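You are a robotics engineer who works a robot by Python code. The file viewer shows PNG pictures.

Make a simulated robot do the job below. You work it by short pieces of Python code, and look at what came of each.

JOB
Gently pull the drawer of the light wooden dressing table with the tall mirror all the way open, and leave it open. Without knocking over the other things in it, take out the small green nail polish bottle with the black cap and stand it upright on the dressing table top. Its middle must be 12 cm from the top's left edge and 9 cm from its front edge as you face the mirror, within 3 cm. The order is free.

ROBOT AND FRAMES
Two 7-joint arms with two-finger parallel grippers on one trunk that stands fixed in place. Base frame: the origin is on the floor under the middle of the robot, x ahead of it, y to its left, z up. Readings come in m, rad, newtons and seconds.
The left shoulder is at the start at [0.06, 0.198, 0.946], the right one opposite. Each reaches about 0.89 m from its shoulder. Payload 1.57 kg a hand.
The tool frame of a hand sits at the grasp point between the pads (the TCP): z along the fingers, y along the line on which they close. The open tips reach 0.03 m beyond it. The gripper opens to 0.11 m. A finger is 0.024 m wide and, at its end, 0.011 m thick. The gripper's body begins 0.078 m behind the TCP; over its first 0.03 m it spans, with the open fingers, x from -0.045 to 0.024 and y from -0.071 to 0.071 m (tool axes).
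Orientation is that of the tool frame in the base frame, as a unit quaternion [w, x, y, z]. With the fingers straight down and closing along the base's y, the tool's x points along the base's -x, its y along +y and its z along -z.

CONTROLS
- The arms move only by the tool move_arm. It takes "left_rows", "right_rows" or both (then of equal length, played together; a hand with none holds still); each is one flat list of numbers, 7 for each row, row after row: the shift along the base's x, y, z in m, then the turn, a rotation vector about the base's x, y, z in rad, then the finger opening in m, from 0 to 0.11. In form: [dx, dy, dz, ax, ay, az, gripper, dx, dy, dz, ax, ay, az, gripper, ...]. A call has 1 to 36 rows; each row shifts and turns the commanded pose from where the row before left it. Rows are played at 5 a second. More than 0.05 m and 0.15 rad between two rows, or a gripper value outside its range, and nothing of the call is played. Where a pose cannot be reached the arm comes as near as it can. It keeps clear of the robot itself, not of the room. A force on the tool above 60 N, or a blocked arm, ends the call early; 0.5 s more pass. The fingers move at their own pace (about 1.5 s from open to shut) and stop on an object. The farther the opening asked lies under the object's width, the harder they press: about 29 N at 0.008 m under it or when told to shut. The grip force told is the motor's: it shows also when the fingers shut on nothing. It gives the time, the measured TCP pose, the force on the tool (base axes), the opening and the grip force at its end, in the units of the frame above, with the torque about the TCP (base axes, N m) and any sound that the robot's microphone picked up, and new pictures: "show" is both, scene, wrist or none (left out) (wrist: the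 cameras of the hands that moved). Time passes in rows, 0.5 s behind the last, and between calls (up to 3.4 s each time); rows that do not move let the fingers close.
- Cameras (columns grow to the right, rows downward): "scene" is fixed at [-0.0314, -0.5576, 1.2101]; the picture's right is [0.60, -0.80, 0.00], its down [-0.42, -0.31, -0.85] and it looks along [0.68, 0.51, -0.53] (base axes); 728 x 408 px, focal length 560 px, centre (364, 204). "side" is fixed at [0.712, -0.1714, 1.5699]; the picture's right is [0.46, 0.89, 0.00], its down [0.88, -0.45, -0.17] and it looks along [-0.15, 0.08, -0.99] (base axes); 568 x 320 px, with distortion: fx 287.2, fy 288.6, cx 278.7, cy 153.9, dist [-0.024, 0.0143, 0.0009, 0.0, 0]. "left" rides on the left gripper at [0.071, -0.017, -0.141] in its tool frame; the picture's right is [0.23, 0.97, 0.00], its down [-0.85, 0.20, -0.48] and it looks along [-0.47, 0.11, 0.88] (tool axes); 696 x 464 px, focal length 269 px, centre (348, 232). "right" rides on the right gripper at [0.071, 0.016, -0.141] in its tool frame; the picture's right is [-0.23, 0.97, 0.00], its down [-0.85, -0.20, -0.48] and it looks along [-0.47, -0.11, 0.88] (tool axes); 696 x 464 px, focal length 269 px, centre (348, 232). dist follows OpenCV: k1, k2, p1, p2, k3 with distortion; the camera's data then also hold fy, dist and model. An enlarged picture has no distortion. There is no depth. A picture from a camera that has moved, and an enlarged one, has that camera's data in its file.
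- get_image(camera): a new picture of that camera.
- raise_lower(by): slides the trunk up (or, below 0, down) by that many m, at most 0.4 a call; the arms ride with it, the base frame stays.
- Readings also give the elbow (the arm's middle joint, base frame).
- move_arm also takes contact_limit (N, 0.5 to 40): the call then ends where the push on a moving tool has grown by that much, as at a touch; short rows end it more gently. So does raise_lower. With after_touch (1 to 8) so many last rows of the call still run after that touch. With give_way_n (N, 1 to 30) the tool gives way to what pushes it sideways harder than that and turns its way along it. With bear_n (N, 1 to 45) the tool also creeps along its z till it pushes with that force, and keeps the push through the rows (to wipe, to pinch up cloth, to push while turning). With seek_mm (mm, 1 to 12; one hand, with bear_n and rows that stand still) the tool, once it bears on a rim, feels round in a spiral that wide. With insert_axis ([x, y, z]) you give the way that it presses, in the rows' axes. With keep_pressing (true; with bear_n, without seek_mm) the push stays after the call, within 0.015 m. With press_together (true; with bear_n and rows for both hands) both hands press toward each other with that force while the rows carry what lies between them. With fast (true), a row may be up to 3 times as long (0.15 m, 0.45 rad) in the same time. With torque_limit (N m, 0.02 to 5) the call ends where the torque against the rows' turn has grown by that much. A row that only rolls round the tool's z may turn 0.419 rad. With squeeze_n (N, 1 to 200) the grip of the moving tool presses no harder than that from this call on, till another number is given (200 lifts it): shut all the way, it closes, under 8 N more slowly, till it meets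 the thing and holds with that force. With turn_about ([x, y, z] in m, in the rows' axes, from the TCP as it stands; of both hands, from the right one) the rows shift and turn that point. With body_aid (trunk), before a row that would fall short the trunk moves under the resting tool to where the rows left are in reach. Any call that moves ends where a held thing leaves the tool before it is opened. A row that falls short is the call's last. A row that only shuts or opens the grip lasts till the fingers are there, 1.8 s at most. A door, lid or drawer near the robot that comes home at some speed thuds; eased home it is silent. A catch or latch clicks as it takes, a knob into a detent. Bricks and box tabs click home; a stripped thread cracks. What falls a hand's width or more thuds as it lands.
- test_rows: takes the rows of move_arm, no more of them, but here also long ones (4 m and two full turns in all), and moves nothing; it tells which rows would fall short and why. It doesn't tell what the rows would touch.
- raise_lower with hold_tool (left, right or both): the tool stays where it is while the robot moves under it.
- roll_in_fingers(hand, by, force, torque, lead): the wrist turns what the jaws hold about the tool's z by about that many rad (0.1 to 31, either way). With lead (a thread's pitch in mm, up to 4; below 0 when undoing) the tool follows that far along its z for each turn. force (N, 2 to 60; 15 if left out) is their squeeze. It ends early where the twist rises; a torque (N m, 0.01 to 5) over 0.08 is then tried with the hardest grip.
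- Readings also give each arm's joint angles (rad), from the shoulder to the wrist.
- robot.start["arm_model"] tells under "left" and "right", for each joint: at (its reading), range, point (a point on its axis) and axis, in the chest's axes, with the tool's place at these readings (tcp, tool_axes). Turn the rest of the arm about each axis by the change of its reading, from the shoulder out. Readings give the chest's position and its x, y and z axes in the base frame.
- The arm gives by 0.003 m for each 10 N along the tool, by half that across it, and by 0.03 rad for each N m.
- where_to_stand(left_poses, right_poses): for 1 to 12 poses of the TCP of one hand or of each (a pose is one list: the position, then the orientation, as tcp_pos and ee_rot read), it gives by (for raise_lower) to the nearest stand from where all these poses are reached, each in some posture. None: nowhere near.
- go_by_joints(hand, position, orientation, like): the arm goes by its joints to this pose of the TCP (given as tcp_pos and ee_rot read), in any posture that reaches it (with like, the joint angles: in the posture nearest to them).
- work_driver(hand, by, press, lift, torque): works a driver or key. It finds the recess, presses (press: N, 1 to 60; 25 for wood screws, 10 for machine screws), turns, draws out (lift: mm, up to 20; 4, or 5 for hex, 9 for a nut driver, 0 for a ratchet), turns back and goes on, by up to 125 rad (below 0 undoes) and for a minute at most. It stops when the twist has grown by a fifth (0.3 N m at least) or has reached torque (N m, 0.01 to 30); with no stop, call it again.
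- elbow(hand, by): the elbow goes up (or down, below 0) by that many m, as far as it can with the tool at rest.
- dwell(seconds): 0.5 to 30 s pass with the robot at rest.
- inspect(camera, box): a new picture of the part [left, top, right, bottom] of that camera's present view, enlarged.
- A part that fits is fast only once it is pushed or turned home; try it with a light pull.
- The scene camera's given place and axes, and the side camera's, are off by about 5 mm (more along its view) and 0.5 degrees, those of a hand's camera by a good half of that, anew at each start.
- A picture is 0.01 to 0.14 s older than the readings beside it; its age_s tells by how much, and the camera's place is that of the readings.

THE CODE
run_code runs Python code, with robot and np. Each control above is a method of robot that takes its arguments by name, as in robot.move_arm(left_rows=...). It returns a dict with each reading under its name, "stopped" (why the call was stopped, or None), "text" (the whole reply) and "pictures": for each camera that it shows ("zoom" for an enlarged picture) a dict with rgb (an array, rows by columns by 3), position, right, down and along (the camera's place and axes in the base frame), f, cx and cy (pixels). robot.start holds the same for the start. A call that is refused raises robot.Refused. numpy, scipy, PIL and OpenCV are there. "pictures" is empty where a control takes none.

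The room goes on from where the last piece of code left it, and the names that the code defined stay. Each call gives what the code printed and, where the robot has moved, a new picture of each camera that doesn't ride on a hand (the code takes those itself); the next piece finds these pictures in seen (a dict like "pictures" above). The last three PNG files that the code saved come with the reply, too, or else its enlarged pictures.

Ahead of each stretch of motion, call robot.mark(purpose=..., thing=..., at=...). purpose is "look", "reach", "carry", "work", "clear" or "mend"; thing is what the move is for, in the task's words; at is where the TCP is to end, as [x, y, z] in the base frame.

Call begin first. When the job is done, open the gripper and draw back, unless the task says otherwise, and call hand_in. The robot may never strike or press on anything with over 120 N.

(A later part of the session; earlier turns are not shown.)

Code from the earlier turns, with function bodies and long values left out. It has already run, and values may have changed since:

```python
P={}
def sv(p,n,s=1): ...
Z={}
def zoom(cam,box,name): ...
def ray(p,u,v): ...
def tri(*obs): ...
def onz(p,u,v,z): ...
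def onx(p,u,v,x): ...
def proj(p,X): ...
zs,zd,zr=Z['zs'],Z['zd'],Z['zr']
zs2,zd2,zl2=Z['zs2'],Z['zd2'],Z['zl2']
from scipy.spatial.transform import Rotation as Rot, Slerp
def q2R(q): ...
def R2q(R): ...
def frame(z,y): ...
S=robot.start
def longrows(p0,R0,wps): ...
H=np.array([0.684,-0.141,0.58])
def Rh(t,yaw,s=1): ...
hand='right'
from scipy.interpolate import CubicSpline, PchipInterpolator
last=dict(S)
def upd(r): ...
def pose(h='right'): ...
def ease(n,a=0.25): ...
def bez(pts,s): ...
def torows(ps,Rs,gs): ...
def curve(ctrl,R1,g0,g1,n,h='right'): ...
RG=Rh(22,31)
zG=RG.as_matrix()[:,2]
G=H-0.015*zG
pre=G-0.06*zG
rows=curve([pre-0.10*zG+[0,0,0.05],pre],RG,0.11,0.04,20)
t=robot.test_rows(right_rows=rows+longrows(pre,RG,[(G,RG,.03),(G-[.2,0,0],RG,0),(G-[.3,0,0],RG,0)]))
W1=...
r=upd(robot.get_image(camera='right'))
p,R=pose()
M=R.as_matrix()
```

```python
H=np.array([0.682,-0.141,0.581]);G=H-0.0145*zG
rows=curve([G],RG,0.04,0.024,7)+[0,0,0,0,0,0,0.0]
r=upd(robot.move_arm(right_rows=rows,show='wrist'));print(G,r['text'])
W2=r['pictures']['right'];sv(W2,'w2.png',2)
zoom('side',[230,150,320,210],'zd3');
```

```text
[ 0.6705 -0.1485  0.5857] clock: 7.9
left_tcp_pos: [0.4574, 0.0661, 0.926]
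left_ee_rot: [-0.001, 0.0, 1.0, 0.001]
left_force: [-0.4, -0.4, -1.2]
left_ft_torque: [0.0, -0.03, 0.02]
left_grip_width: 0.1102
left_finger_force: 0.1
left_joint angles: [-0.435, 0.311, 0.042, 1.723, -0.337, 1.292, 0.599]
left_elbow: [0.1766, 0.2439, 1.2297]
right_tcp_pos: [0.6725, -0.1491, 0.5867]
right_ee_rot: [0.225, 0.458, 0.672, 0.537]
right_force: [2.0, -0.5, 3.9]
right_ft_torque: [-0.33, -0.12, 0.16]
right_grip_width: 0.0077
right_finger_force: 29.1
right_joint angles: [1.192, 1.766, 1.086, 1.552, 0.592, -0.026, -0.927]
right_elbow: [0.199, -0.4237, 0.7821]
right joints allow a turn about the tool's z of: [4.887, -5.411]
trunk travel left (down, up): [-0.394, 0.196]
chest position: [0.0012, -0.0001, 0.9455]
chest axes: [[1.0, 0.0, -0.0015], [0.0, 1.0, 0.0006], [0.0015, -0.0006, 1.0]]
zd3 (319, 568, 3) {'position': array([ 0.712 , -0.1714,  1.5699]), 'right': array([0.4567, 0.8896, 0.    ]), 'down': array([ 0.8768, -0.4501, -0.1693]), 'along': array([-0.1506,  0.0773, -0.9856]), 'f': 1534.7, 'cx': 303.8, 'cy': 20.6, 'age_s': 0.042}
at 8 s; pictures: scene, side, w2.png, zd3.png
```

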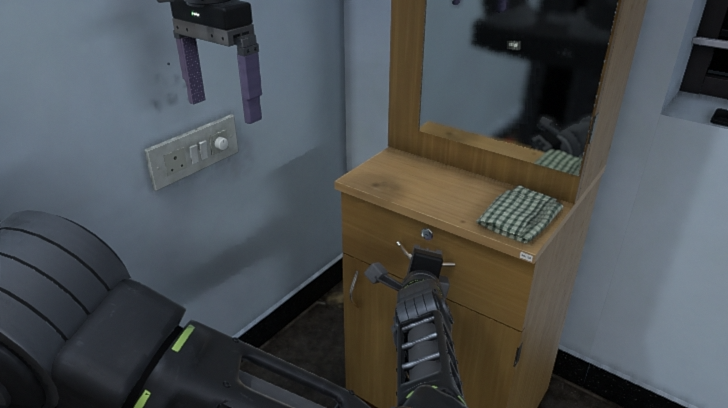

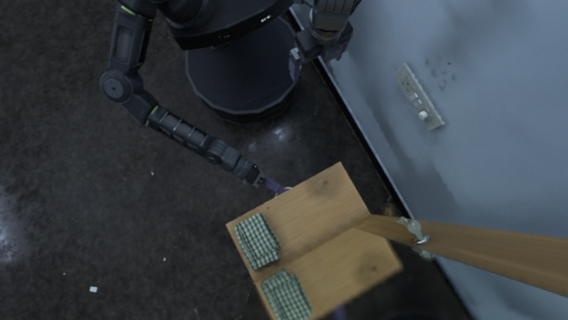

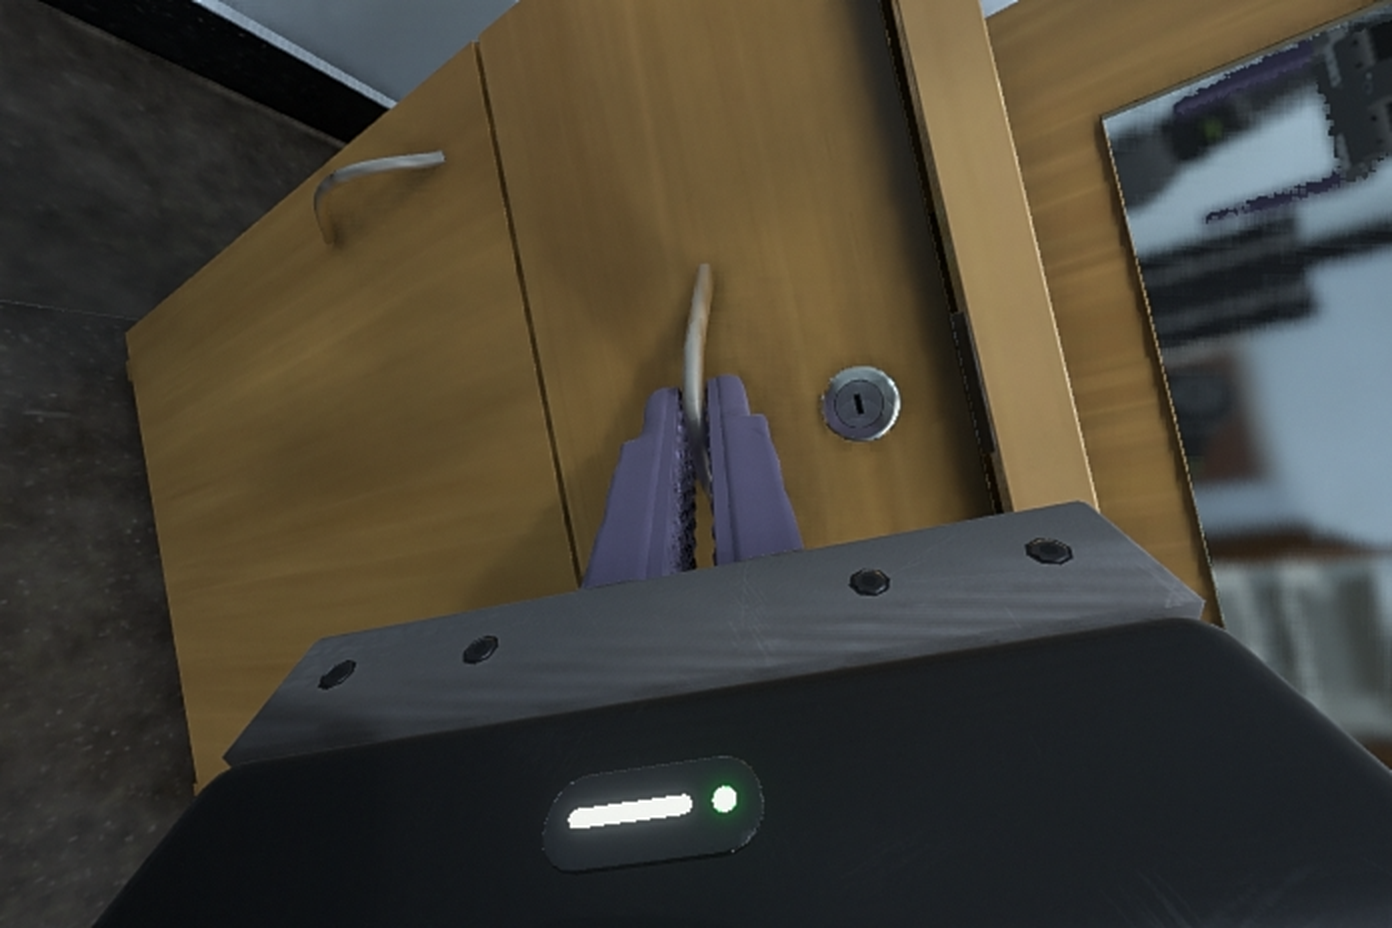

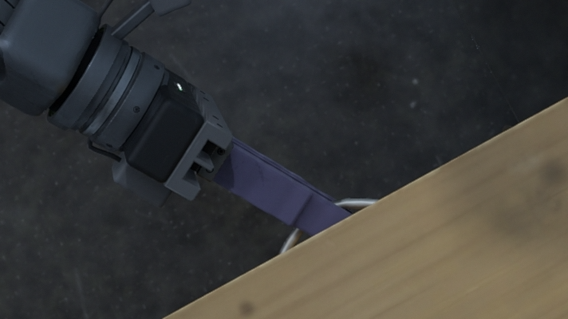

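```python
p0,_=pose();PG=p0.copy()
robot.mark(purpose='work',thing='drawer',at=[float(v) for v in p0-[0.25,0,0]])
steps=[0.001,0.002,0.003,0.004]+[0.01]*15
rows=sum([[-s,0,0,0,0,0,0] for s in steps],[])
r=upd(robot.move_arm(right_rows=rows,contact_limit=18,give_way_n=6,show='wrist'));print(r['stopped'],r['text'])
W3=r['pictures']['right'];sv(W3,'w3.png',1.5)
```

```text
None clock: 15.1
left_tcp_pos: [0.4574, 0.0657, 0.9261]
left_ee_rot: [-0.001, 0.0, 1.0, 0.001]
left_force: [0.6, 0.5, 0.1]
left_ft_torque: [0.03, -0.02, 0.0]
left_grip_width: 0.1102
left_finger_force: 0.1
left_joint angles: [-0.435, 0.311, 0.042, 1.721, -0.337, 1.292, 0.599]
left_elbow: [0.1766, 0.2439, 1.2297]
right_tcp_pos: [0.5132, -0.152, 0.5862]
right_ee_rot: [0.226, 0.458, 0.674, 0.534]
right_force: [4.0, -5.0, 2.5]
right_ft_torque: [-0.2, -0.14, -0.21]
right_grip_width: 0.0077
right_finger_force: 28.6
right_joint angles: [1.723, 1.801, 0.955, 2.075, 0.375, -0.143, -1.005]
right_elbow: [0.0433, -0.4432, 0.7566]
right joints allow a turn about the tool's z of: [4.887, -4.538]
trunk travel left (down, up): [-0.394, 0.196]
chest position: [0.0008, -0.0004, 0.9454]
chest axes: [[1.0, 0.0, -0.0011], [0.0, 1.0, 0.0009], [0.0011, -0.0009, 1.0]]
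at 15 s; pictures: scene, side, w3.png
```

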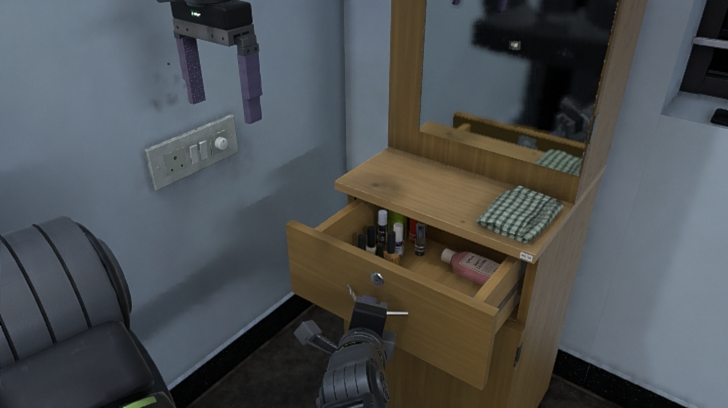

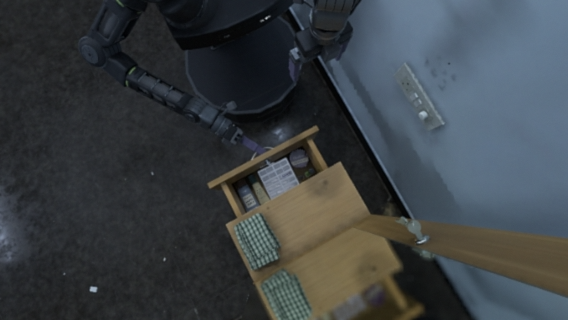

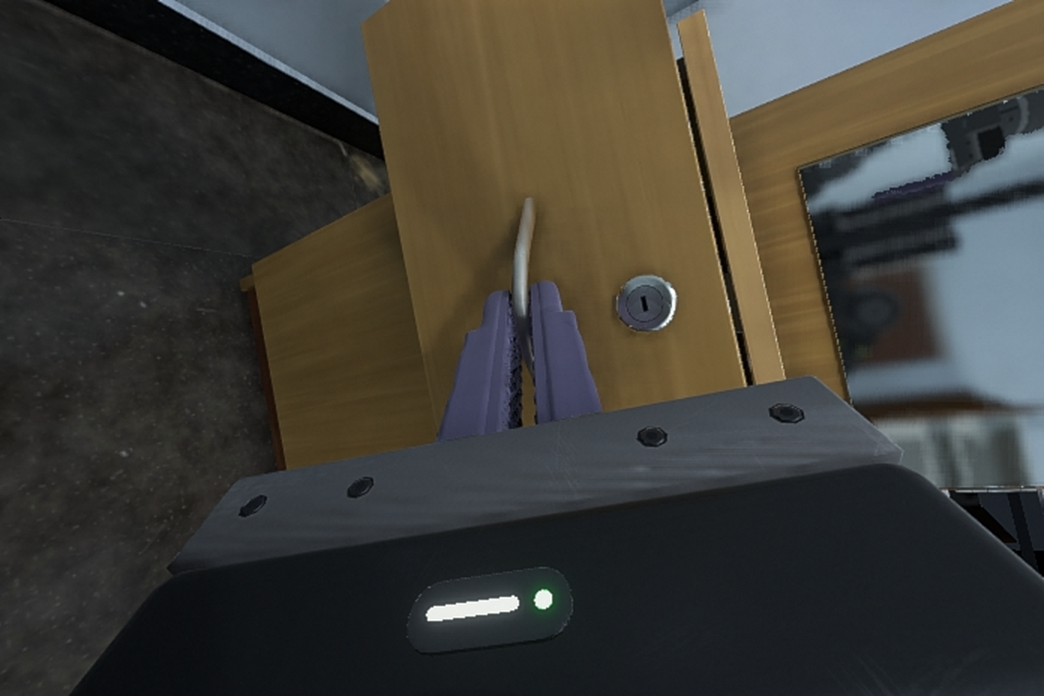

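```python
steps=[0.001,0.002,0.003,0.004]+[0.01]*15
rows=sum([[-s,-s*0.022,0,0,0,0,0] for s in steps],[])
print(robot.test_rows(right_rows=rows)['text'])
r=upd(robot.move_arm(right_rows=rows,contact_limit=10,give_way_n=6,show='wrist'));print(r['stopped'],r['text'])
W3=r['pictures']['right'];sv(W3,'w3.png',1.5)
print(pose()[0]-PG)
```

```text
every row is in reach
stopped in row 15 (right hand): the force on the tool changed by as much as was asked; the commanded pose now lies on the row's line, as far along as the tool got clock: 20.4
left_tcp_pos: [0.4581, 0.0669, 0.9267]
left_ee_rot: [-0.001, 0.0, 1.0, 0.001]
left_force: [-0.3, -0.9, -0.3]
left_ft_torque: [0.04, 0.03, -0.02]
left_grip_width: 0.1102
left_finger_force: 0.0
left_joint angles: [-0.435, 0.312, 0.042, 1.721, -0.337, 1.292, 0.599]
left_elbow: [0.1766, 0.2439, 1.2297]
right_tcp_pos: [0.4113, -0.1537, 0.5851]
right_ee_rot: [0.226, 0.458, 0.673, 0.535]
right_force: [1.6, 0.1, 0.3]
right_ft_torque: [-0.05, -0.08, -0.12]
right_grip_width: 0.0077
right_finger_force: 29.5
right_joint angles: [2.04, 1.712, 0.777, 2.295, 0.248, -0.063, -1.058]
right_elbow: [-0.0536, -0.4384, 0.7869]
right joints allow a turn about the tool's z of: [5.236, -3.84]
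trunk travel left (down, up): [-0.394, 0.196]
chest position: [0.0003, -0.0011, 0.946]
chest axes: [[1.0, -0.0001, -0.0007], [0.0001, 1.0, 0.0007], [0.0007, -0.0007, 1.0]]
stopped in row 15 (right hand): the force on the tool changed by as much as was asked; the commanded pose now lies on the row's line, as far along as the tool got
[-0.2612 -0.0046 -0.0016]
at 20 s; pictures: scene, side, w3.png
```

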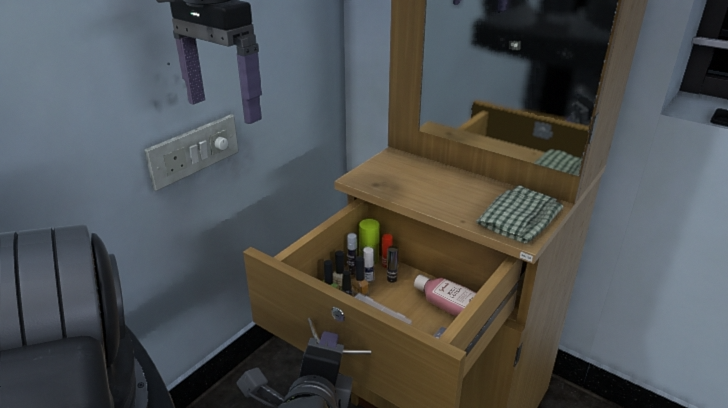

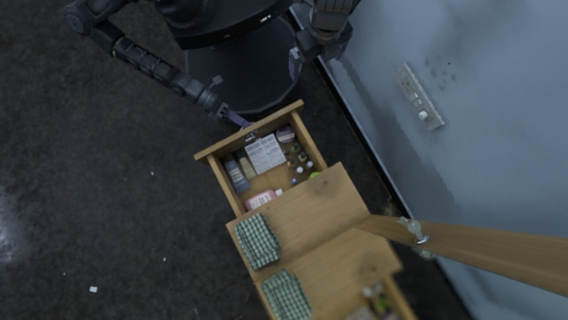

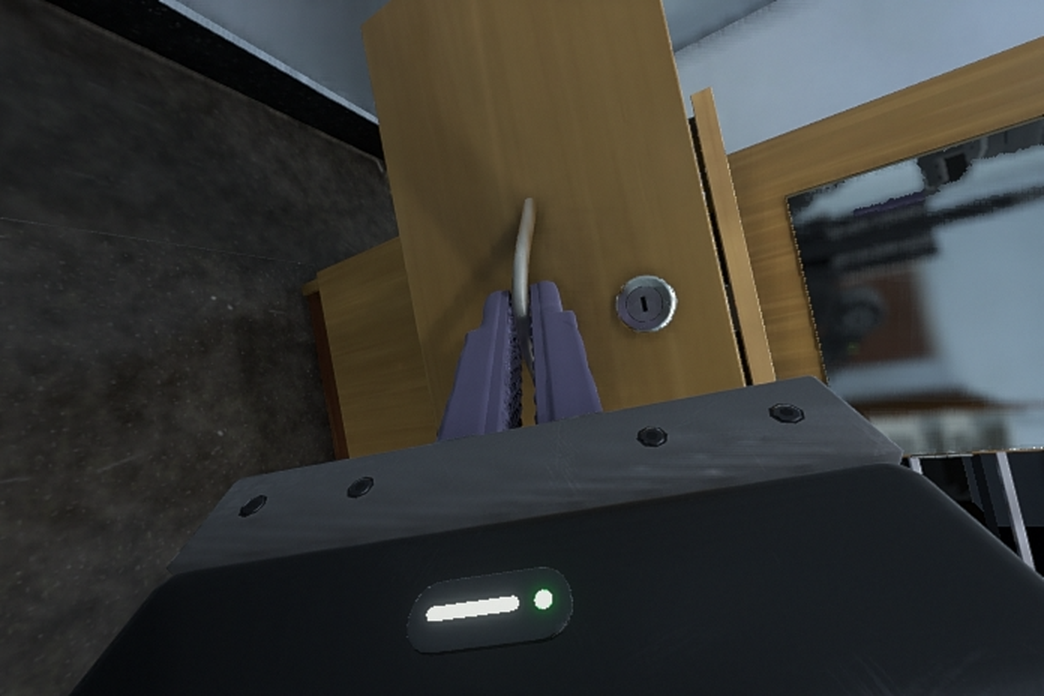

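```python
zoom('scene',[290,200,450,310],'a_s')
zoom('side',[255,115,345,195],'a_d')
L1=robot.get_image(camera='left')['pictures']['left'];sv(L1,'l1.png',2)
```

```text
a_s (408, 728, 3) {'position': array([-0.0314, -0.5576,  1.2101]), 'right': array([ 0.5991, -0.8007,  0.    ]), 'down': array([-0.4204, -0.3146, -0.8511]), 'along': array([ 0.6814,  0.5099, -0.525 ]), 'f': 2078.9, 'cx': 341.7, 'cy': 14.8, 'age_s': 0.024}
a_d (319, 568, 3) {'position': array([ 0.712 , -0.1714,  1.5699]), 'right': array([0.4567, 0.8896, 0.    ]), 'down': array([ 0.8768, -0.4501, -0.1693]), 'along': array([-0.1506,  0.0773, -0.9856]), 'f': 1148.6, 'cx': 198.4, 'cy': 155.1, 'age_s': 0.032}
at 20 s; pictures: a_s.png, a_d.png, l1.png
```

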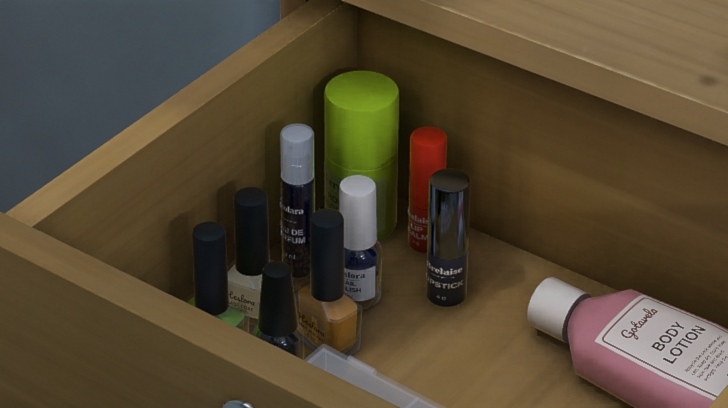

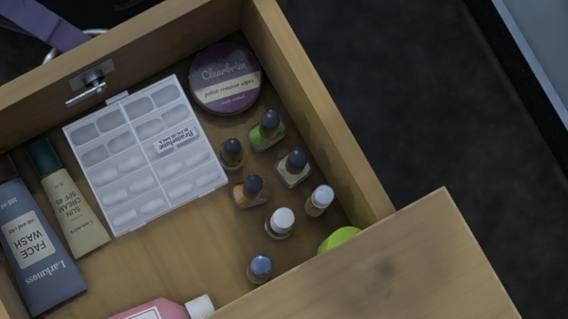

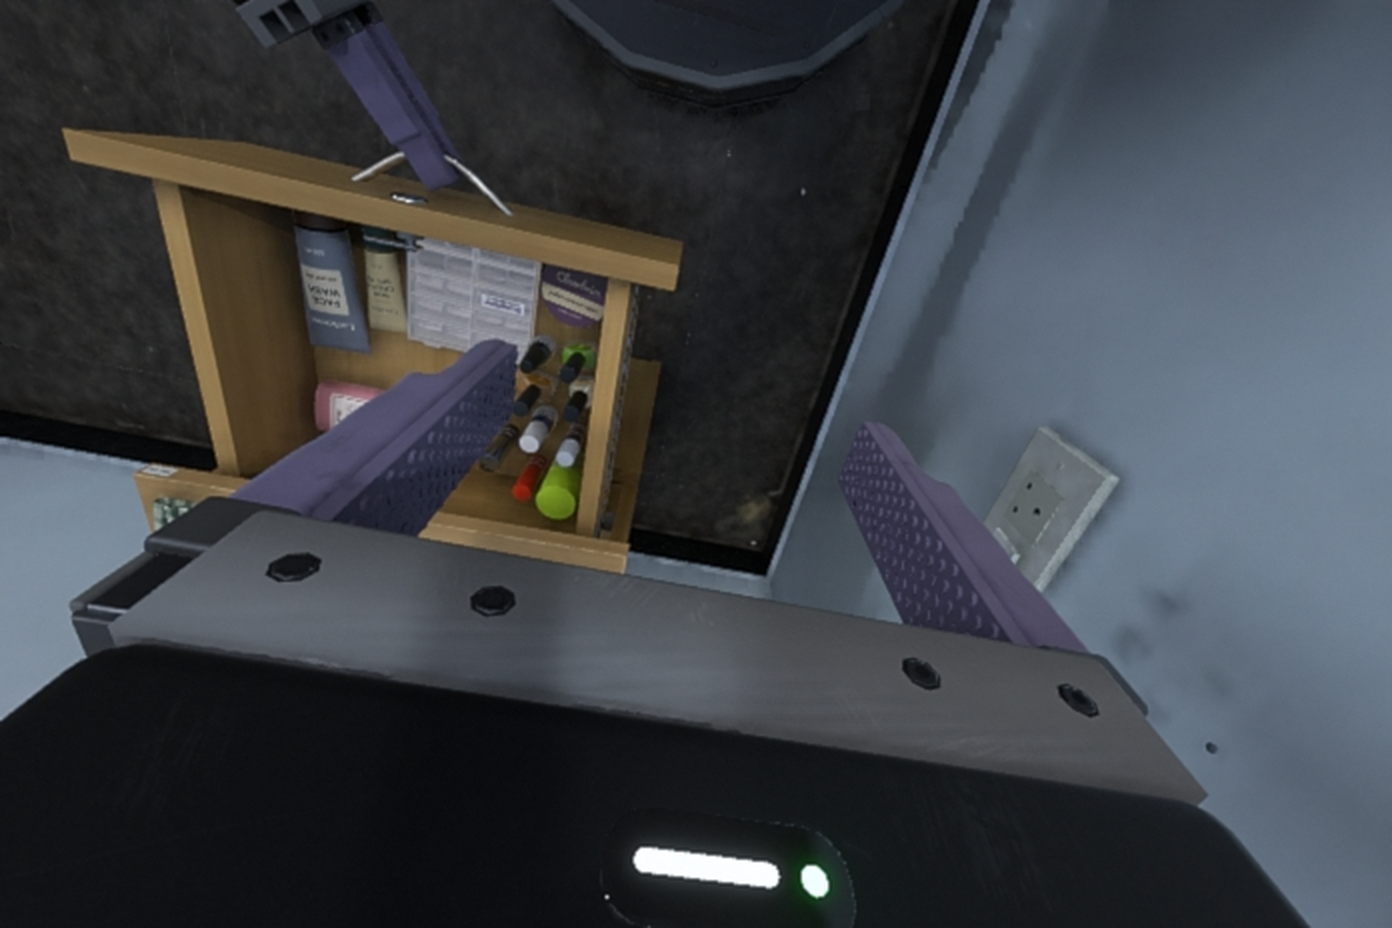

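```python
zoom('scene',[305,228,395,300],'b_s')
zoom('side',[272,120,328,180],'b_d')
zoom('left',[235,120,345,265],'b_l')
```

```text
b_s (408, 728, 3) {'position': array([-0.0314, -0.5576,  1.2101]), 'right': array([ 0.5991, -0.8007,  0.    ]), 'down': array([-0.4204, -0.3146, -0.8511]), 'along': array([ 0.6814,  0.5099, -0.525 ]), 'f': 3176.1, 'cx': 443.3, 'cy': -136.0, 'age_s': 0.024}
b_d (319, 568, 3) {'position': array([ 0.712 , -0.1714,  1.5699]), 'right': array([0.4567, 0.8896, 0.    ]), 'down': array([ 0.8768, -0.4501, -0.1693]), 'along': array([-0.1506,  0.0773, -0.9856]), 'f': 1534.7, 'cx': 169.9, 'cy': 180.4, 'age_s': 0.032}
b_l (464, 696, 3) {'position': array([0.3854, 0.0478, 1.0681]), 'right': array([-0.2266,  0.9739,  0.0023]), 'down': array([0.8555, 0.1979, 0.4784]), 'along': array([ 0.4656,  0.1104, -0.8781]), 'f': 862.1, 'cx': 533.6, 'cy': 358.4, 'age_s': 0.02}
at 20 s; pictures: b_s.png, b_d.png, b_l.png
```

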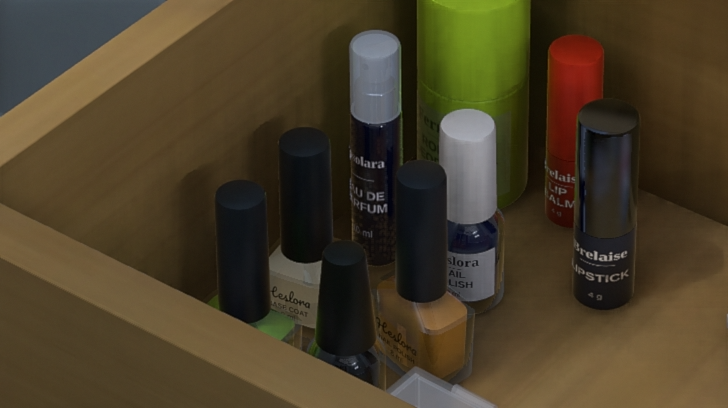

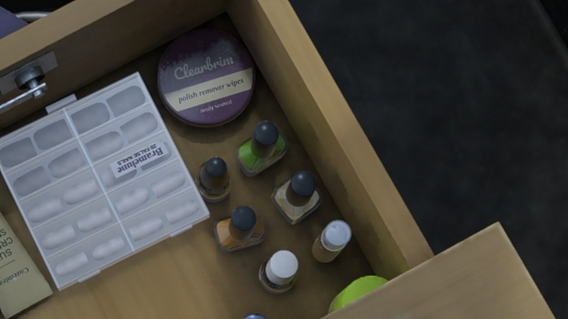

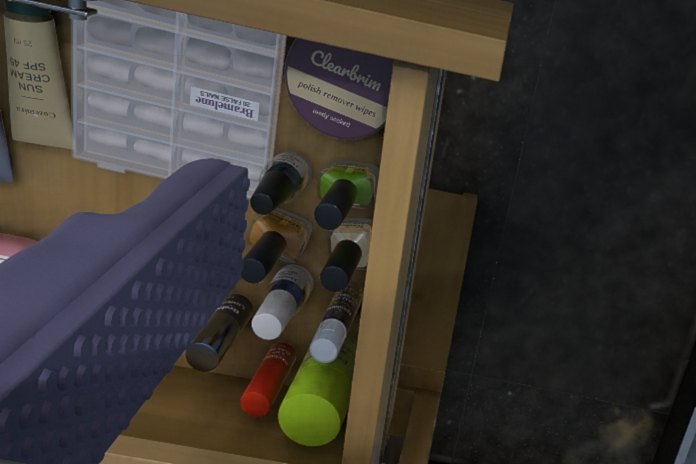

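```python
zoom('scene',[230,185,390,290],'c_s')
zoom('side',[270,90,350,175],'c_d')
zoom('left',[250,100,370,300],'c_l')
b_s,b_d,b_l=Z['b_s'],Z['b_d'],Z['b_l']
obs={
'green':[(b_s,241,190),(b_d,266,132),(b_l,328,216)],
'base':[(b_s,304,138),(b_d,304,182),(b_l,334,278)],
'dark':[(b_s,344,251),(b_d,216,167),(b_l,262,203)],
'orange':[(b_s,421,171),(b_d,244,217),(b_l,252,270)],
'white':[(b_s,468,122),(b_d,284,264),(b_l,266,326)],
'parf':[(b_s,375,43),(b_d,338,233),(b_l,324,350)],
'lip':[(b_s,608,113),(Z['a_d'],261,266),(b_l,202,357)],
'red':[(b_s,576,46),(b_l,255,403)],
}
for k,o in obs.items(): print(k,tri(*o))
```

```text
c_s (408, 728, 3) {'position': array([-0.0314, -0.5576,  1.2101]), 'right': array([ 0.5991, -0.8007,  0.    ]), 'down': array([-0.4204, -0.3146, -0.8511]), 'along': array([ 0.6814,  0.5099, -0.525 ]), 'f': 2177.9, 'cx': 573.8, 'cy': 73.8, 'age_s': 0.024}
c_d (319, 568, 3) {'position': array([ 0.712 , -0.1714,  1.5699]), 'right': array([0.4567, 0.8896, 0.    ]), 'down': array([ 0.8768, -0.4501, -0.1693]), 'along': array([-0.1506,  0.0773, -0.9856]), 'f': 1080.4, 'cx': 165.8, 'cy': 240.0, 'age_s': 0.032}
c_l (464, 696, 3) {'position': array([0.3854, 0.0478, 1.0681]), 'right': array([-0.2266,  0.9739,  0.0023]), 'down': array([0.8555, 0.1979, 0.4784]), 'along': array([ 0.4656,  0.1104, -0.8781]), 'f': 625.0, 'cx': 436.2, 'cy': 306.2, 'age_s': 0.02}
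green (array([ 0.5671, -0.0279,  0.6008]), [0.0029, 0.0035, 0.0028])
base (array([ 0.6066, -0.0209,  0.5949]), [0.0033, 0.0039, 0.0031])
dark (array([ 0.5711, -0.0663,  0.5923]), [0.0026, 0.0034, 0.0028])
orange (array([ 0.6095, -0.0667,  0.6007]), [0.0032, 0.0038, 0.0032])
white (array([ 0.6475, -0.0573,  0.5939]), [0.0035, 0.004, 0.0037])
parf (array([ 0.647 , -0.0192,  0.6097]), [0.0035, 0.0038, 0.0038])
lip (array([ 0.6754, -0.0936,  0.5974]), [0.0036, 0.0039, 0.0043])
red (array([ 0.7111, -0.0604,  0.588 ]), [0.0019, 0.0019])
at 20 s; pictures: c_s.png, c_d.png, c_l.png
```

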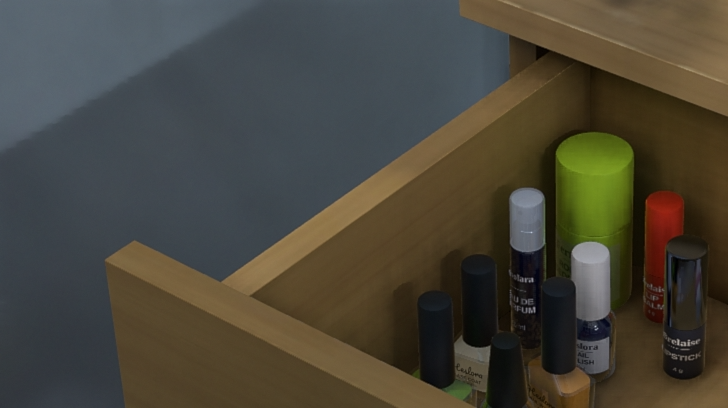

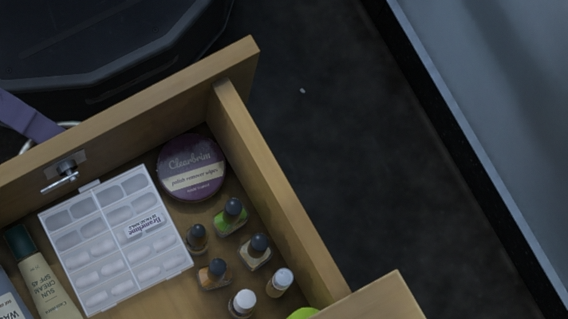

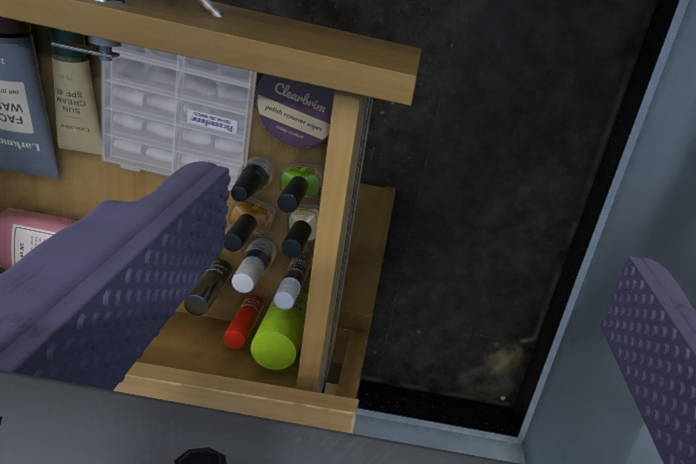

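```python
from scipy.optimize import least_squares
c_s,c_d,c_l,zs3=Z['c_s'],Z['c_d'],Z['c_l'],Z['zs3']
for p in [P['scene'],zs,zs2,zs3,Z['a_s'],b_s,c_s]: p['cam']='scene'
for p in [P['side'],zd,zd2,Z['zd3'],Z['a_d'],b_d,c_d]: p['cam']='side'
for p in [P['left'],zl2,b_l,c_l,L1]: p['cam']='left'
for p in [P['right'],zr,W1,W2,W3]: p['cam']='right'
obs.update({
'dFo':[(c_s,106,259),(c_d,250,35),(c_l,416,76)],
'dFi':[(c_s,134,241),(c_d,260,50.5),(c_l,411,105)],
'FL':[(zs3,45,156),(c_d,397.5,269),(zl2,573,371),(zr,651,234)],
'FR':[(zs3,555,346),(zd,104.5,179.5)],
'BL':[(zs3,181,68),(zd,412,157)],
'knot':[(zs3,371,259),(zd2,105,300)],
'hL':[(W1,705/2,251/2),(zl2,304,228),(zs2,181,155),(W2,705/2,266/2)],
'hR':[(W1,759/2,513/2),(zr,219,262),(zs2,509,288)],
'lock':[(W1,820/2,353/2),(zr,311,272),(zs2,343,116),(W2,858/2,404/2)],
'gapL':[(W1,520/2,74/2),(zl2,601,195),(zs3,66,338),(W2,476/2,42/2)],
})
pp=np.array([0.6223,-0.179,0.6058]);Mm=q2R([0.224,0.458,0.672,0.538]).as_matrix()
known=[(Z['zd3'],262,208,pp+Mm@[-.012,.031,.03]),(Z['zd3'],283,175,pp+Mm@[.012,.031,.03])]
cams=['scene','side','left','right']
CAL={c:np.zeros(6) for c in cams}
def cor(p,cal=None):
    c=(cal or CAL)[p['cam']];M=np.c_[p['right'],p['down'],p['along']]
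    M2=M@Rot.from_rotvec(c[3:]).as_matrix();q=dict(p)
    q['position']=p['position']+M@c[:3];q['right'],q['down'],q['along']=M2.T
    return q
def bundle():
    global CAL,PT
    names=list(obs)
    x0=np.r_[np.zeros(24),np.concatenate([tri(*obs[k])[0] for k in names])]
    def res(x):
        cal={c:x[6*i:6*i+6] for i,c in enumerate(cams)};X={k:x[24+3*i:27+3*i] for i,k in enumerate(names)};out=[]
        for c in cams:
            s=1 if c in('scene','side') else .55
            out+=list(cal[c]/(s*np.array([.004,.004,.006,.006,.006,.006])))
        def rr(p,u,v,Xk,s):
            q=cor(p,cal);d=(Xk-q['position'])@q['along']
            return list((proj(q,Xk)-[u,v])*d/q['f']/s)
        for k in names:
            for p,u,v in obs[k]: out+=rr(p,u,v,X[k],.0007 if p['cam'] in('scene','side') else .001)
        for p,u,v,Xk in known: out+=rr(p,u,v,Xk,.002)
        for k in ['FR','BL','knot']: out.append((X[k][2]-X['FL'][2])/.0007)
        out.append((X['hL'][2]-X['hR'][2])/.0007)
        return np.array(out)
    s=least_squares(res,x0,loss='soft_l1');x=s.x
    CAL={c:x[6*i:6*i+6] for i,c in enumerate(cams)};PT={k:x[24+3*i:27+3*i] for i,k in enumerate(names)}
    print('rms',np.sqrt(np.mean(s.fun**2)))
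    for c in cams:print(c,CAL[c])
    for k in names:print(k,PT[k])
bundle()
# left wall top inner edge
for z in [.63,.635,.64,.645]:
    print(z,onz(cor(c_s),251,294,z),onz(cor(c_s),572,62,z),onz(cor(c_d),213,86,z),onz(cor(c_d),334,301,z),onz(cor(c_l),335,92,z),onz(cor(c_l),297,386,z))
```

```text
rms 0.46842103384728434
scene [ 0.0005 -0.0011  0.002  -0.0013 -0.0049 -0.0044]
side [-0.0001  0.0016 -0.0033 -0.0017  0.0022  0.004 ]
left [ 0.0017 -0.0027  0.0086  0.004   0.0016  0.0009]
right [-0.0007 -0.0015  0.0028  0.0004 -0.0012 -0.0001]
green [ 0.5676 -0.0246  0.5958]
base [ 0.6073 -0.0175  0.5895]
dark [ 0.5717 -0.0631  0.5874]
orange [ 0.6102 -0.0635  0.5954]
white [ 0.6483 -0.054   0.5882]
parf [ 0.6478 -0.0158  0.604 ]
lip [ 0.6763 -0.0906  0.5917]
red [ 0.7058 -0.0567  0.5877]
dFo [0.4458 0.0526 0.6548]
dFi [0.4627 0.0536 0.6543]
FL [0.6905 0.0593 0.6774]
FR [ 0.6982 -0.3438  0.6769]
BL [0.874  0.0622 0.6779]
knot [ 0.7129 -0.2073  0.6777]
hL [ 0.7099 -0.0801  0.5826]
hR [ 0.7129 -0.2015  0.5825]
lock [ 0.7085 -0.1407  0.6248]
gapL [0.7097 0.0584 0.4945]
0.63 [0.4879 0.011  0.63  ] [0.7266 0.017  0.63  ] [0.4662 0.0058 0.63  ] [0.6883 0.0085 0.63  ] [0.4708 0.0029 0.63  ] [0.712  0.0077 0.63  ]
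0.635 [0.4834 0.0061 0.635 ] [0.72  0.012 0.635] [0.4675 0.0049 0.635 ] [0.6885 0.0076 0.635 ] [0.4698 0.0034 0.635 ] [0.7082 0.0082 0.635 ]
0.64 [0.479  0.0012 0.64  ] [0.7135 0.0071 0.64  ] [0.4688 0.004  0.64  ] [0.6886 0.0066 0.64  ] [0.4689 0.004  0.64  ] [0.7044 0.0087 0.64  ]
0.645 [ 0.4745 -0.0037  0.645 ] [0.707  0.0021 0.645 ] [0.4701 0.003  0.645 ] [0.6887 0.0056 0.645 ] [0.4679 0.0045 0.645 ] [0.7006 0.0092 0.645 ]
at 20 s; pictures: none, as the robot has not moved
```

```python
def Rb(az,th,s=1):
    a=np.radians(az);t=np.radians(th)
    return frame([np.cos(a)*np.sin(t),np.sin(a)*np.sin(t),-np.cos(t)],s*np.array([np.sin(a),-np.cos(a),0]))
yaw=np.radians(1.05);ex=np.array([np.cos(yaw),np.sin(yaw),0]);ey=np.array([-np.sin(yaw),np.cos(yaw),0])
T=PT['FL']+0.09*ex-0.12*ey;print('target',T)
print('floor',tri((cor(b_s),603,293),(cor(b_l),238,307)),tri((cor(b_s),572,216),(cor(b_l),284,353)))
for k,uv in [('lip',(603,293)),('red',(572,216)),('green',(244,309))]: print(k,onx(cor(b_s),*uv,PT[k][0]))
p0,R0=pose();z0=R0.as_matrix()[:,2]
for s in [1,-1]:
  for th,az2 in [(30,20),(30,35),(30,45),(35,45),(35,55)]:
    R1=Rb(88,th,s);R2=Rb(az2,th,s)
    C=PT['green']-[0,0,.012];g=C-.018*R1.as_matrix()[:,2];pl=T+[0,0,.071]-.018*R2.as_matrix()[:,2]
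    wp=[(p0-.035*z0,R0,.028),(p0-.035*z0+[0,0,.12],Slerp([0,1],Rot.concatenate([R0,R1]))(.4),.028),(g+[0,0,.09],R1,.028),(g,R1,.028),(g+[0,0,.19],R1,0),(pl+[0,0,.04],R2,0),(pl,R2,0)]
    print(s,th,az2,round(np.degrees((R1*R0.inv()).magnitude())),robot.test_rows(right_rows=longrows(p0,R0,wp))['text'])
```

```text
target [ 0.7827 -0.059   0.6774]
floor (array([ 0.6782, -0.0901,  0.515 ]), [0.0006, 0.0006]) (array([ 0.7082, -0.056 ,  0.5134]), [0.0007, 0.0007])
lip [ 0.6763 -0.0908  0.516 ]
red [ 0.7058 -0.0571  0.5149]
green [ 0.5676 -0.024   0.5473]
1 30 20 68 right hand would fall short: row 2, 3 (row 2: joint 4 at its end (1 is at the shoulder); short by 0.07 m and 0.279 rad; another posture of the arm reaches the last pose; with body_aid the robot looks for a place from which the rows are in reach)
1 30 35 68 right hand would fall short: row 2, 3 (row 2: joint 4 at its end (1 is at the shoulder); short by 0.07 m and 0.279 rad; another posture of the arm reaches the last pose; with body_aid the robot looks for a place from which the rows are in reach)
1 30 45 68 right hand would fall short: row 2, 3 (row 2: joint 4 at its end (1 is at the shoulder); short by 0.07 m and 0.279 rad; another posture of the arm reaches the last pose; with body_aid the robot looks for a place from which the rows are in reach)
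1 35 45 68 right hand would fall short: row 2, 3 (row 2: joint 4 at its end (1 is at the shoulder); short by 0.067 m and 0.262 rad; another posture of the arm reaches the last pose; with body_aid the robot looks for a place from which the rows are in reach)
1 35 55 68 right hand would fall short: row 2, 3 (row 2: joint 4 at its end (1 is at the shoulder); short by 0.067 m and 0.262 rad; another posture of the arm reaches the last pose; with body_aid the robot looks for a place from which the rows are in reach)
-1 30 20 145 every row is in reach
-1 30 35 145 every row is in reach
-1 30 45 145 every row is in reach
-1 35 45 143 every row is in reach
-1 35 55 143 every row is in reach
at 20 s; pictures: scene, side
```

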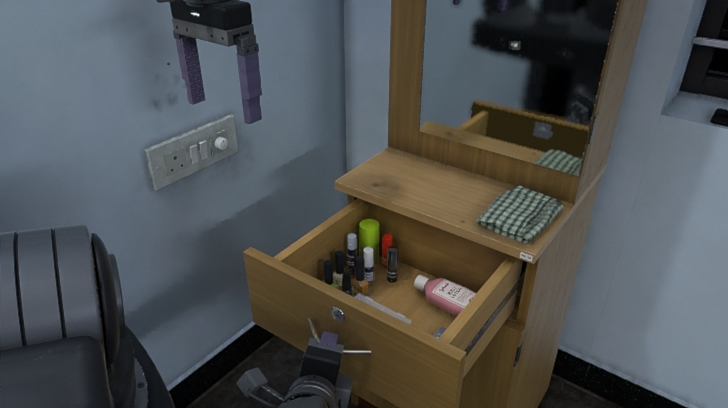

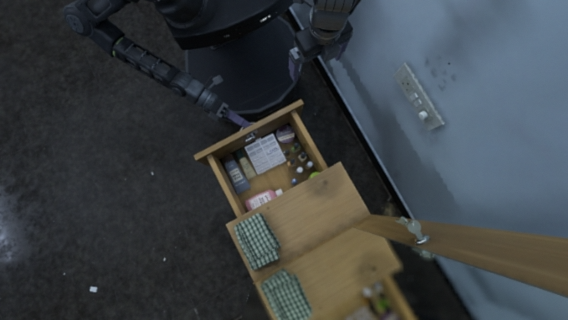

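```python
def grid(lo,hi,st=0.004):
    ax=[np.linspace(l,h,max(2,int((h-l)/st)+1)) for l,h in zip(lo,hi)]
    return np.array(np.meshgrid(*ax)).reshape(3,-1).T
def handpts(w):
    f=np.r_[grid([-.012,w/2,0],[.012,w/2+.011,.03],.003),grid([-.013,w/2,-.078],[.013,w/2+.018,0])]
    return np.r_[f,f*[1,-1,1],grid([-.045,-.071,-.108],[.024,.071,-.078],.01),grid([-.05,-.071,-.14],[.03,.071,-.108],.01),grid([-.045,-.045,-.29],[.045,.045,-.14],.015),grid([.045,-.015,-.19],[.11,.05,-.125],.01)]
def sdbox(Q,lo,hi):
    c=(np.array(lo)+hi)/2;h=(np.array(hi)-lo)/2;d=np.abs(Q-c)-h
    return np.linalg.norm(np.maximum(d,0),axis=1)+np.minimum(d.max(1),0)
def sdcyl(Q,c,r,top):
    d=np.c_[np.linalg.norm(Q[:,:2]-c[:2],axis=1)-r,Q[:,2]-top]
    return np.linalg.norm(np.maximum(d,0),axis=1)+np.minimum(d.max(1),0)
hs=np.linspace(-1,1,41);HP=np.c_[0.420+0.03*(1-np.cos(hs*np.pi/2)),-0.1456+0.061*hs,0*hs+0.582]
def clear(p,R,w,pts=None):
    Q=R.apply(handpts(w) if pts is None else pts)+p
    U=np.c_[(Q-PT['FL'])@ex,(Q-PT['FL'])@ey,Q[:,2]]
    d={'front':sdbox(U,[-.245,-.402,.49],[-.227,0,.656]),'lwall':sdbox(U,[-.227,-.052,.5],[.05,-.034,.64]),'rwall':sdbox(U,[-.227,-.37,.5],[.05,-.35,.64]),
       'top':sdbox(U,[0,-.403,.658],[.38,0,.678]),'mirror':sdbox(U,[.183,-.403,.66],[.38,0,1.8]),'cloth':sdbox(U,[.01,-.4,.67],[.17,-.27,.705]),
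       'handle':np.linalg.norm(Q[:,None]-HP[None],axis=2).min(1)-.004}
    for k in ['green','base','dark','orange','white','parf']:
        d[k]=np.minimum(sdcyl(Q,PT[k],.0083,PT[k][2]),sdcyl(Q,PT[k],.018,.55))
    return {k:v.min() for k,v in d.items()}
def report(rows,w0,skip=(),pts=None):
    p,R=pose();a=np.array(rows).reshape(-1,7)
    for i,x in enumerate(a):
        p=p+x[:3];R=Rot.from_rotvec(x[3:6])*R;c=clear(p,R,max(x[6],w0),pts);ks=sorted([k for k in c if k not in skip],key=c.get)[:3]
        print(i+1,p,'w%.3f'%x[6],'ws %.3f'%np.linalg.norm(p-.243*R.as_matrix()[:,2]-[.06,-.198,.946]),' '.join('%s %.0f'%(k,1000*c[k]) for k in ks))
def sm(t,a,b):
    u=np.clip((t-a)/(b-a),0,1);return u*u*(3-2*u)
def spline(wps,ts,n):
    cs=CubicSpline(ts,np.array(wps),bc_type='clamped');return [cs(t) for t in np.linspace(0,ts[-1],n+1)]
R1=Rb(88,30);z1=R1.as_matrix()[:,2]
C=PT['green']-[0,0,.012];g1=C-.018*z1
hov=g1+[0,-0.005,0.05]
p0,R0=pose();z0=R0.as_matrix()[:,2]
n=24
ps=spline([p0,p0-.032*z0,[0.380,-0.178,0.655],[0.43,-0.135,0.715],[0.53,-0.06,0.705],hov],[0,4,8.5,13,18.5,24],n)
w=(R1*R0.inv()).as_rotvec()
Rs=[Rot.from_rotvec(w*sm(i,2.5,14))*R0 for i in range(n+1)]
gs=[0.016+0.013*sm(i,2,6) for i in range(n+1)]
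rowsA=torows(ps,Rs,gs);report(rowsA,0)
R2=Rb(40,30);pl=T+[0,0,.069]-.018*R2.as_matrix()[:,2]
print(robot.test_rows(right_rows=rowsA+longrows(hov,R1,[(g1,R1,.028),(g1+[0,0,.19],R1,0),(pl+[0,0,.04],R2,0),(pl,R2,0)]))['text'])
print(clear(g1,R1,.029))
```

```text
Traceback (most recent call last):
  File "code17", line 42, in <module>
    rowsA=torows(ps,Rs,gs);report(rowsA,0)
  File "code7", line 19, in torows
    assert np.linalg.norm(d)<=0.05 and np.linalg.norm(w)<=0.15,(i,d,w)
           ^^^^^^^^^^^^^^^^^^^^^^^^^^^^^^^^^^^^^^^^^^^^^^^^^^^
AssertionError: (8, array([0.002 , 0.0008, 0.0156]), array([ 0.0015,  0.1518, -0.006 ]))
at 20 s; pictures: none, as the robot has not moved
```

```python
Rs=[Rot.from_rotvec(w*sm(i,2,14.5))*R0 for i in range(n+1)]
rowsA=torows(ps,Rs,gs);report(rowsA,0)
R2=Rb(40,30);pl=T+[0,0,.069]-.018*R2.as_matrix()[:,2]
print(robot.test_rows(right_rows=rowsA+longrows(hov,R1,[(g1,R1,.028),(g1+[0,0,.19],R1,0),(pl+[0,0,.04],R2,0),(pl,R2,0)]))['text'])
print({k:round(v*1000,1) for k,v in clear(g1,R1,.029).items()})
```

```text
1 [ 0.4087 -0.1553  0.5853] w0.016 ws 0.332 handle 2 front 4 rwall 101
2 [ 0.4022 -0.1592  0.5865] w0.016 ws 0.329 handle 1 front 11 rwall 104
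3 [ 0.3939 -0.1645  0.5896] w0.018 ws 0.321 handle 1 front 18 rwall 108
4 [ 0.3859 -0.1701  0.5955] w0.022 ws 0.307 handle 6 front 25 rwall 110
5 [ 0.38   -0.175   0.6049] w0.027 ws 0.289 handle 16 front 30 rwall 110
6 [ 0.3766 -0.1786  0.6171] w0.029 ws 0.271 handle 27 front 32 rwall 110
7 [ 0.3759 -0.1802  0.6314] w0.029 ws 0.258 front 33 handle 37 rwall 110
8 [ 0.3779 -0.1795  0.647 ] w0.029 ws 0.255 front 32 handle 46 rwall 111
9 [ 0.3828 -0.1757  0.663 ] w0.029 ws 0.263 front 29 handle 56 rwall 114
10 [ 0.3906 -0.169   0.6787] w0.029 ws 0.281 front 24 handle 66 rwall 118
11 [ 0.4012 -0.1597  0.6931] w0.029 ws 0.306 front 20 handle 77 rwall 125
12 [ 0.4144 -0.1482  0.7055] w0.029 ws 0.334 front 22 handle 87 rwall 135
13 [ 0.43  -0.135  0.715] w0.029 ws 0.361 front 28 handle 97 lwall 127
14 [ 0.4478 -0.1206  0.721 ] w0.029 ws 0.385 front 33 handle 103 lwall 116
15 [ 0.467  -0.1057  0.7234] w0.029 ws 0.404 front 35 lwall 105 handle 105
16 [ 0.4864 -0.091   0.7223] w0.029 ws 0.423 front 34 lwall 92 handle 105
17 [ 0.5052 -0.0772  0.7178] w0.029 ws 0.441 front 33 lwall 79 dark 104
18 [ 0.5224 -0.0652  0.7101] w0.029 ws 0.459 front 38 lwall 66 green 89
19 [ 0.5369 -0.0555  0.6992] w0.029 ws 0.474 front 47 lwall 51 green 74
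20 [ 0.5483 -0.0484  0.6862] w0.029 ws 0.487 lwall 37 front 55 green 60
21 [ 0.5569 -0.0436  0.6729] w0.029 ws 0.498 lwall 25 green 46 orange 53
22 [ 0.5628 -0.0406  0.6611] w0.029 ws 0.505 lwall 19 green 34 orange 43
23 [ 0.5662 -0.0391  0.6526] w0.029 ws 0.510 lwall 17 green 26 base 35
24 [ 0.5673 -0.0386  0.6494] w0.029 ws 0.512 lwall 17 green 23 base 31
every row is in reach
{'front': np.float64(26.7), 'lwall': np.float64(11.9), 'rwall': np.float64(152.9), 'top': np.float64(55.0), 'mirror': np.float64(238.0), 'cloth': np.float64(93.8), 'handle': np.float64(76.0), 'green': np.float64(6.2), 'base': np.float64(5.6), 'dark': np.float64(13.1), 'orange': np.float64(10.1), 'white': np.float64(41.6), 'parf': np.float64(40.0)}
at 20 s; pictures: scene, side
```

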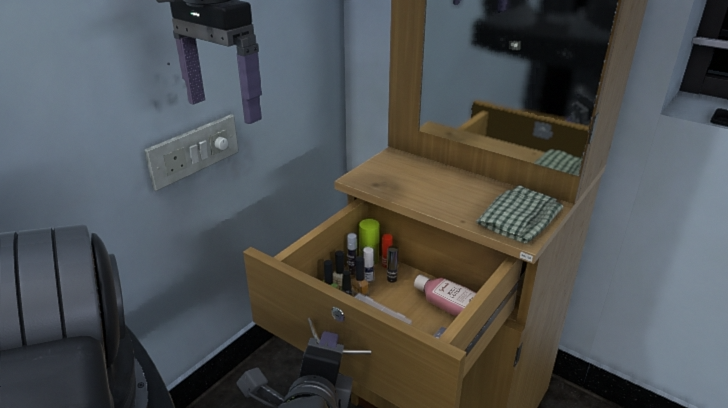

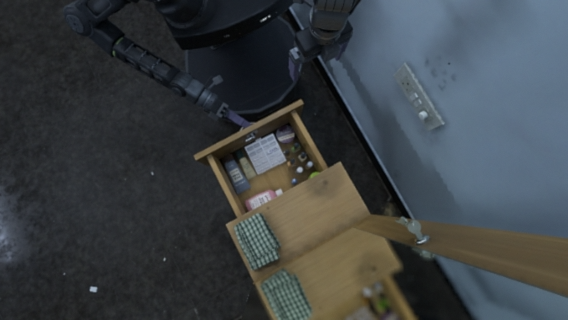

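```python
p0,R0=pose();z0=R0.as_matrix()[:,2];back=p0-.030*z0
robot.mark(purpose='clear',thing='drawer handle',at=[float(v) for v in back])
rows=[0,0,0,0,0,0,.017]+curve([back],R0,.017,.024,4)
r=upd(robot.move_arm(right_rows=rows));print(r['stopped'],r['right_tcp_pos'],r['right_force'],r['right_grip_width'])
p0,R0=pose();n=22
ps=spline([p0,[0.378,-0.20,0.655],[0.425,-0.155,0.718],[0.53,-0.065,0.708],hov],[0,5.5,10.5,16.5,22],n)
w=(R1*R0.inv()).as_rotvec()
Rs=[Rot.from_rotvec(w*sm(i,-0.3,12.2))*R0 for i in range(n+1)];Rs[0]=R0
rowsA=torows(ps,Rs,[.029]*(n+1));report(rowsA,0)
t=robot.test_rows(right_rows=rowsA+longrows(hov,R1,[(g1,R1,.028),(g1+[0,0,.19],R1,0),(pl+[0,0,.04],R2,0),(pl,R2,0)]))['text'];print(t)
mn=min(min(clear(p,R,.029).values()) for p,R in zip(ps[2:],Rs[2:]));print(mn)
if 'every row' in t and mn>0.008:
    robot.mark(purpose='reach',thing='green nail polish bottle',at=[float(v) for v in g1])
    r=upd(robot.move_arm(right_rows=rowsA));print(r['text'])
    W4=robot.get_image(camera='right')['pictures']['right'];W4['cam']='right';sv(W4,'w4.png',2)
    zoom('right',[280,130,430,250],'w4z')['cam']='right'
```

```text
None [0.3852, -0.169, 0.5965] [-0.6, 0.4, 0.4] 0.0237
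1 [ 0.3842 -0.1716  0.5993] w0.029 ws 0.309 handle 14 front 26 rwall 115
2 [ 0.382  -0.1779  0.6069] w0.029 ws 0.296 handle 18 front 28 rwall 113
3 [ 0.3794 -0.1859  0.6182] w0.029 ws 0.279 handle 27 front 30 rwall 112
4 [ 0.3775 -0.1936  0.632 ] w0.029 ws 0.266 front 32 handle 38 rwall 112
5 [ 0.3772 -0.1989  0.6472] w0.029 ws 0.258 front 33 handle 51 rwall 109
6 [ 0.3795 -0.1998  0.6627] w0.029 ws 0.261 front 32 handle 62 rwall 108
7 [ 0.3849 -0.1959  0.6777] w0.029 ws 0.273 front 29 handle 72 rwall 112
8 [ 0.3931 -0.1877  0.6915] w0.029 ws 0.293 front 26 handle 80 rwall 119
9 [ 0.404  -0.1763  0.7038] w0.029 ws 0.318 front 26 handle 88 rwall 127
10 [ 0.4174 -0.1625  0.7139] w0.029 ws 0.345 front 29 handle 96 rwall 135
11 [ 0.4332 -0.1472  0.7214] w0.029 ws 0.370 front 34 handle 103 lwall 140
12 [ 0.4508 -0.131   0.726 ] w0.029 ws 0.390 front 38 handle 108 lwall 128
13 [ 0.4694 -0.1146  0.7275] w0.029 ws 0.407 front 40 handle 110 lwall 114
14 [ 0.4881 -0.0987  0.726 ] w0.029 ws 0.425 front 38 lwall 100 handle 109
15 [ 0.5062 -0.0839  0.7212] w0.029 ws 0.442 front 36 lwall 86 dark 108
16 [ 0.5226 -0.0707  0.7132] w0.029 ws 0.459 front 40 lwall 72 green 94
17 [ 0.5367 -0.0599  0.702 ] w0.029 ws 0.474 front 48 lwall 56 green 78
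18 [ 0.548  -0.0516  0.6883] w0.029 ws 0.487 lwall 41 front 56 green 62
19 [ 0.5566 -0.0456  0.6743] w0.029 ws 0.497 lwall 28 green 47 orange 54
20 [ 0.5626 -0.0415  0.6618] w0.029 ws 0.505 lwall 20 green 35 orange 43
21 [ 0.5661 -0.0393  0.6528] w0.029 ws 0.510 lwall 18 green 26 base 35
22 [ 0.5673 -0.0386  0.6494] w0.029 ws 0.512 lwall 17 green 23 base 31
every row is in reach
0.016930386235049732
clock: 27.9
left_tcp_pos: [0.458, 0.0659, 0.9273]
left_ee_rot: [-0.001, 0.0, 1.0, 0.0]
left_force: [0.2, -0.4, -0.3]
left_ft_torque: [0.0, -0.02, -0.01]
left_grip_width: 0.1102
left_finger_force: 0.0
left_joint angles: [-0.435, 0.309, 0.042, 1.724, -0.337, 1.292, 0.6]
left_elbow: [0.1729, 0.2402, 1.2295]
right_tcp_pos: [0.569, -0.0385, 0.6489]
right_ee_rot: [-0.185, 0.693, 0.672, 0.186]
right_force: [-0.5, -0.4, -0.6]
right_ft_torque: [0.03, -0.01, 0.02]
right_grip_width: 0.0286
right_finger_force: 0.0
right_joint angles: [-0.045, 0.951, -0.049, 1.536, 0.356, 0.67, 1.337]
right_elbow: [0.3304, -0.2422, 1.0882]
right joints allow a turn about the tool's z of: [2.094, -5.236]
trunk travel left (down, up): [-0.394, 0.196]
chest position: [0.0021, -0.0003, 0.9451]
chest axes: [[1.0, 0.0, -0.002], [0.0, 1.0, 0.0001], [0.002, -0.0001, 1.0]]
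w4z (464, 696, 3) {'position': array([ 0.5864, -0.0489,  0.8052]), 'right': array([ 0.9665, -0.2269, -0.1193]), 'down': array([-0.2304, -0.9729, -0.0166]), 'along': array([-0.1124,  0.0436, -0.9928]), 'f': 1041.7, 'cx': 320.9, 'cy': 394.4, 'age_s': 0.042}
at 28 s; pictures: scene, side, w4.png, w4z.png
```

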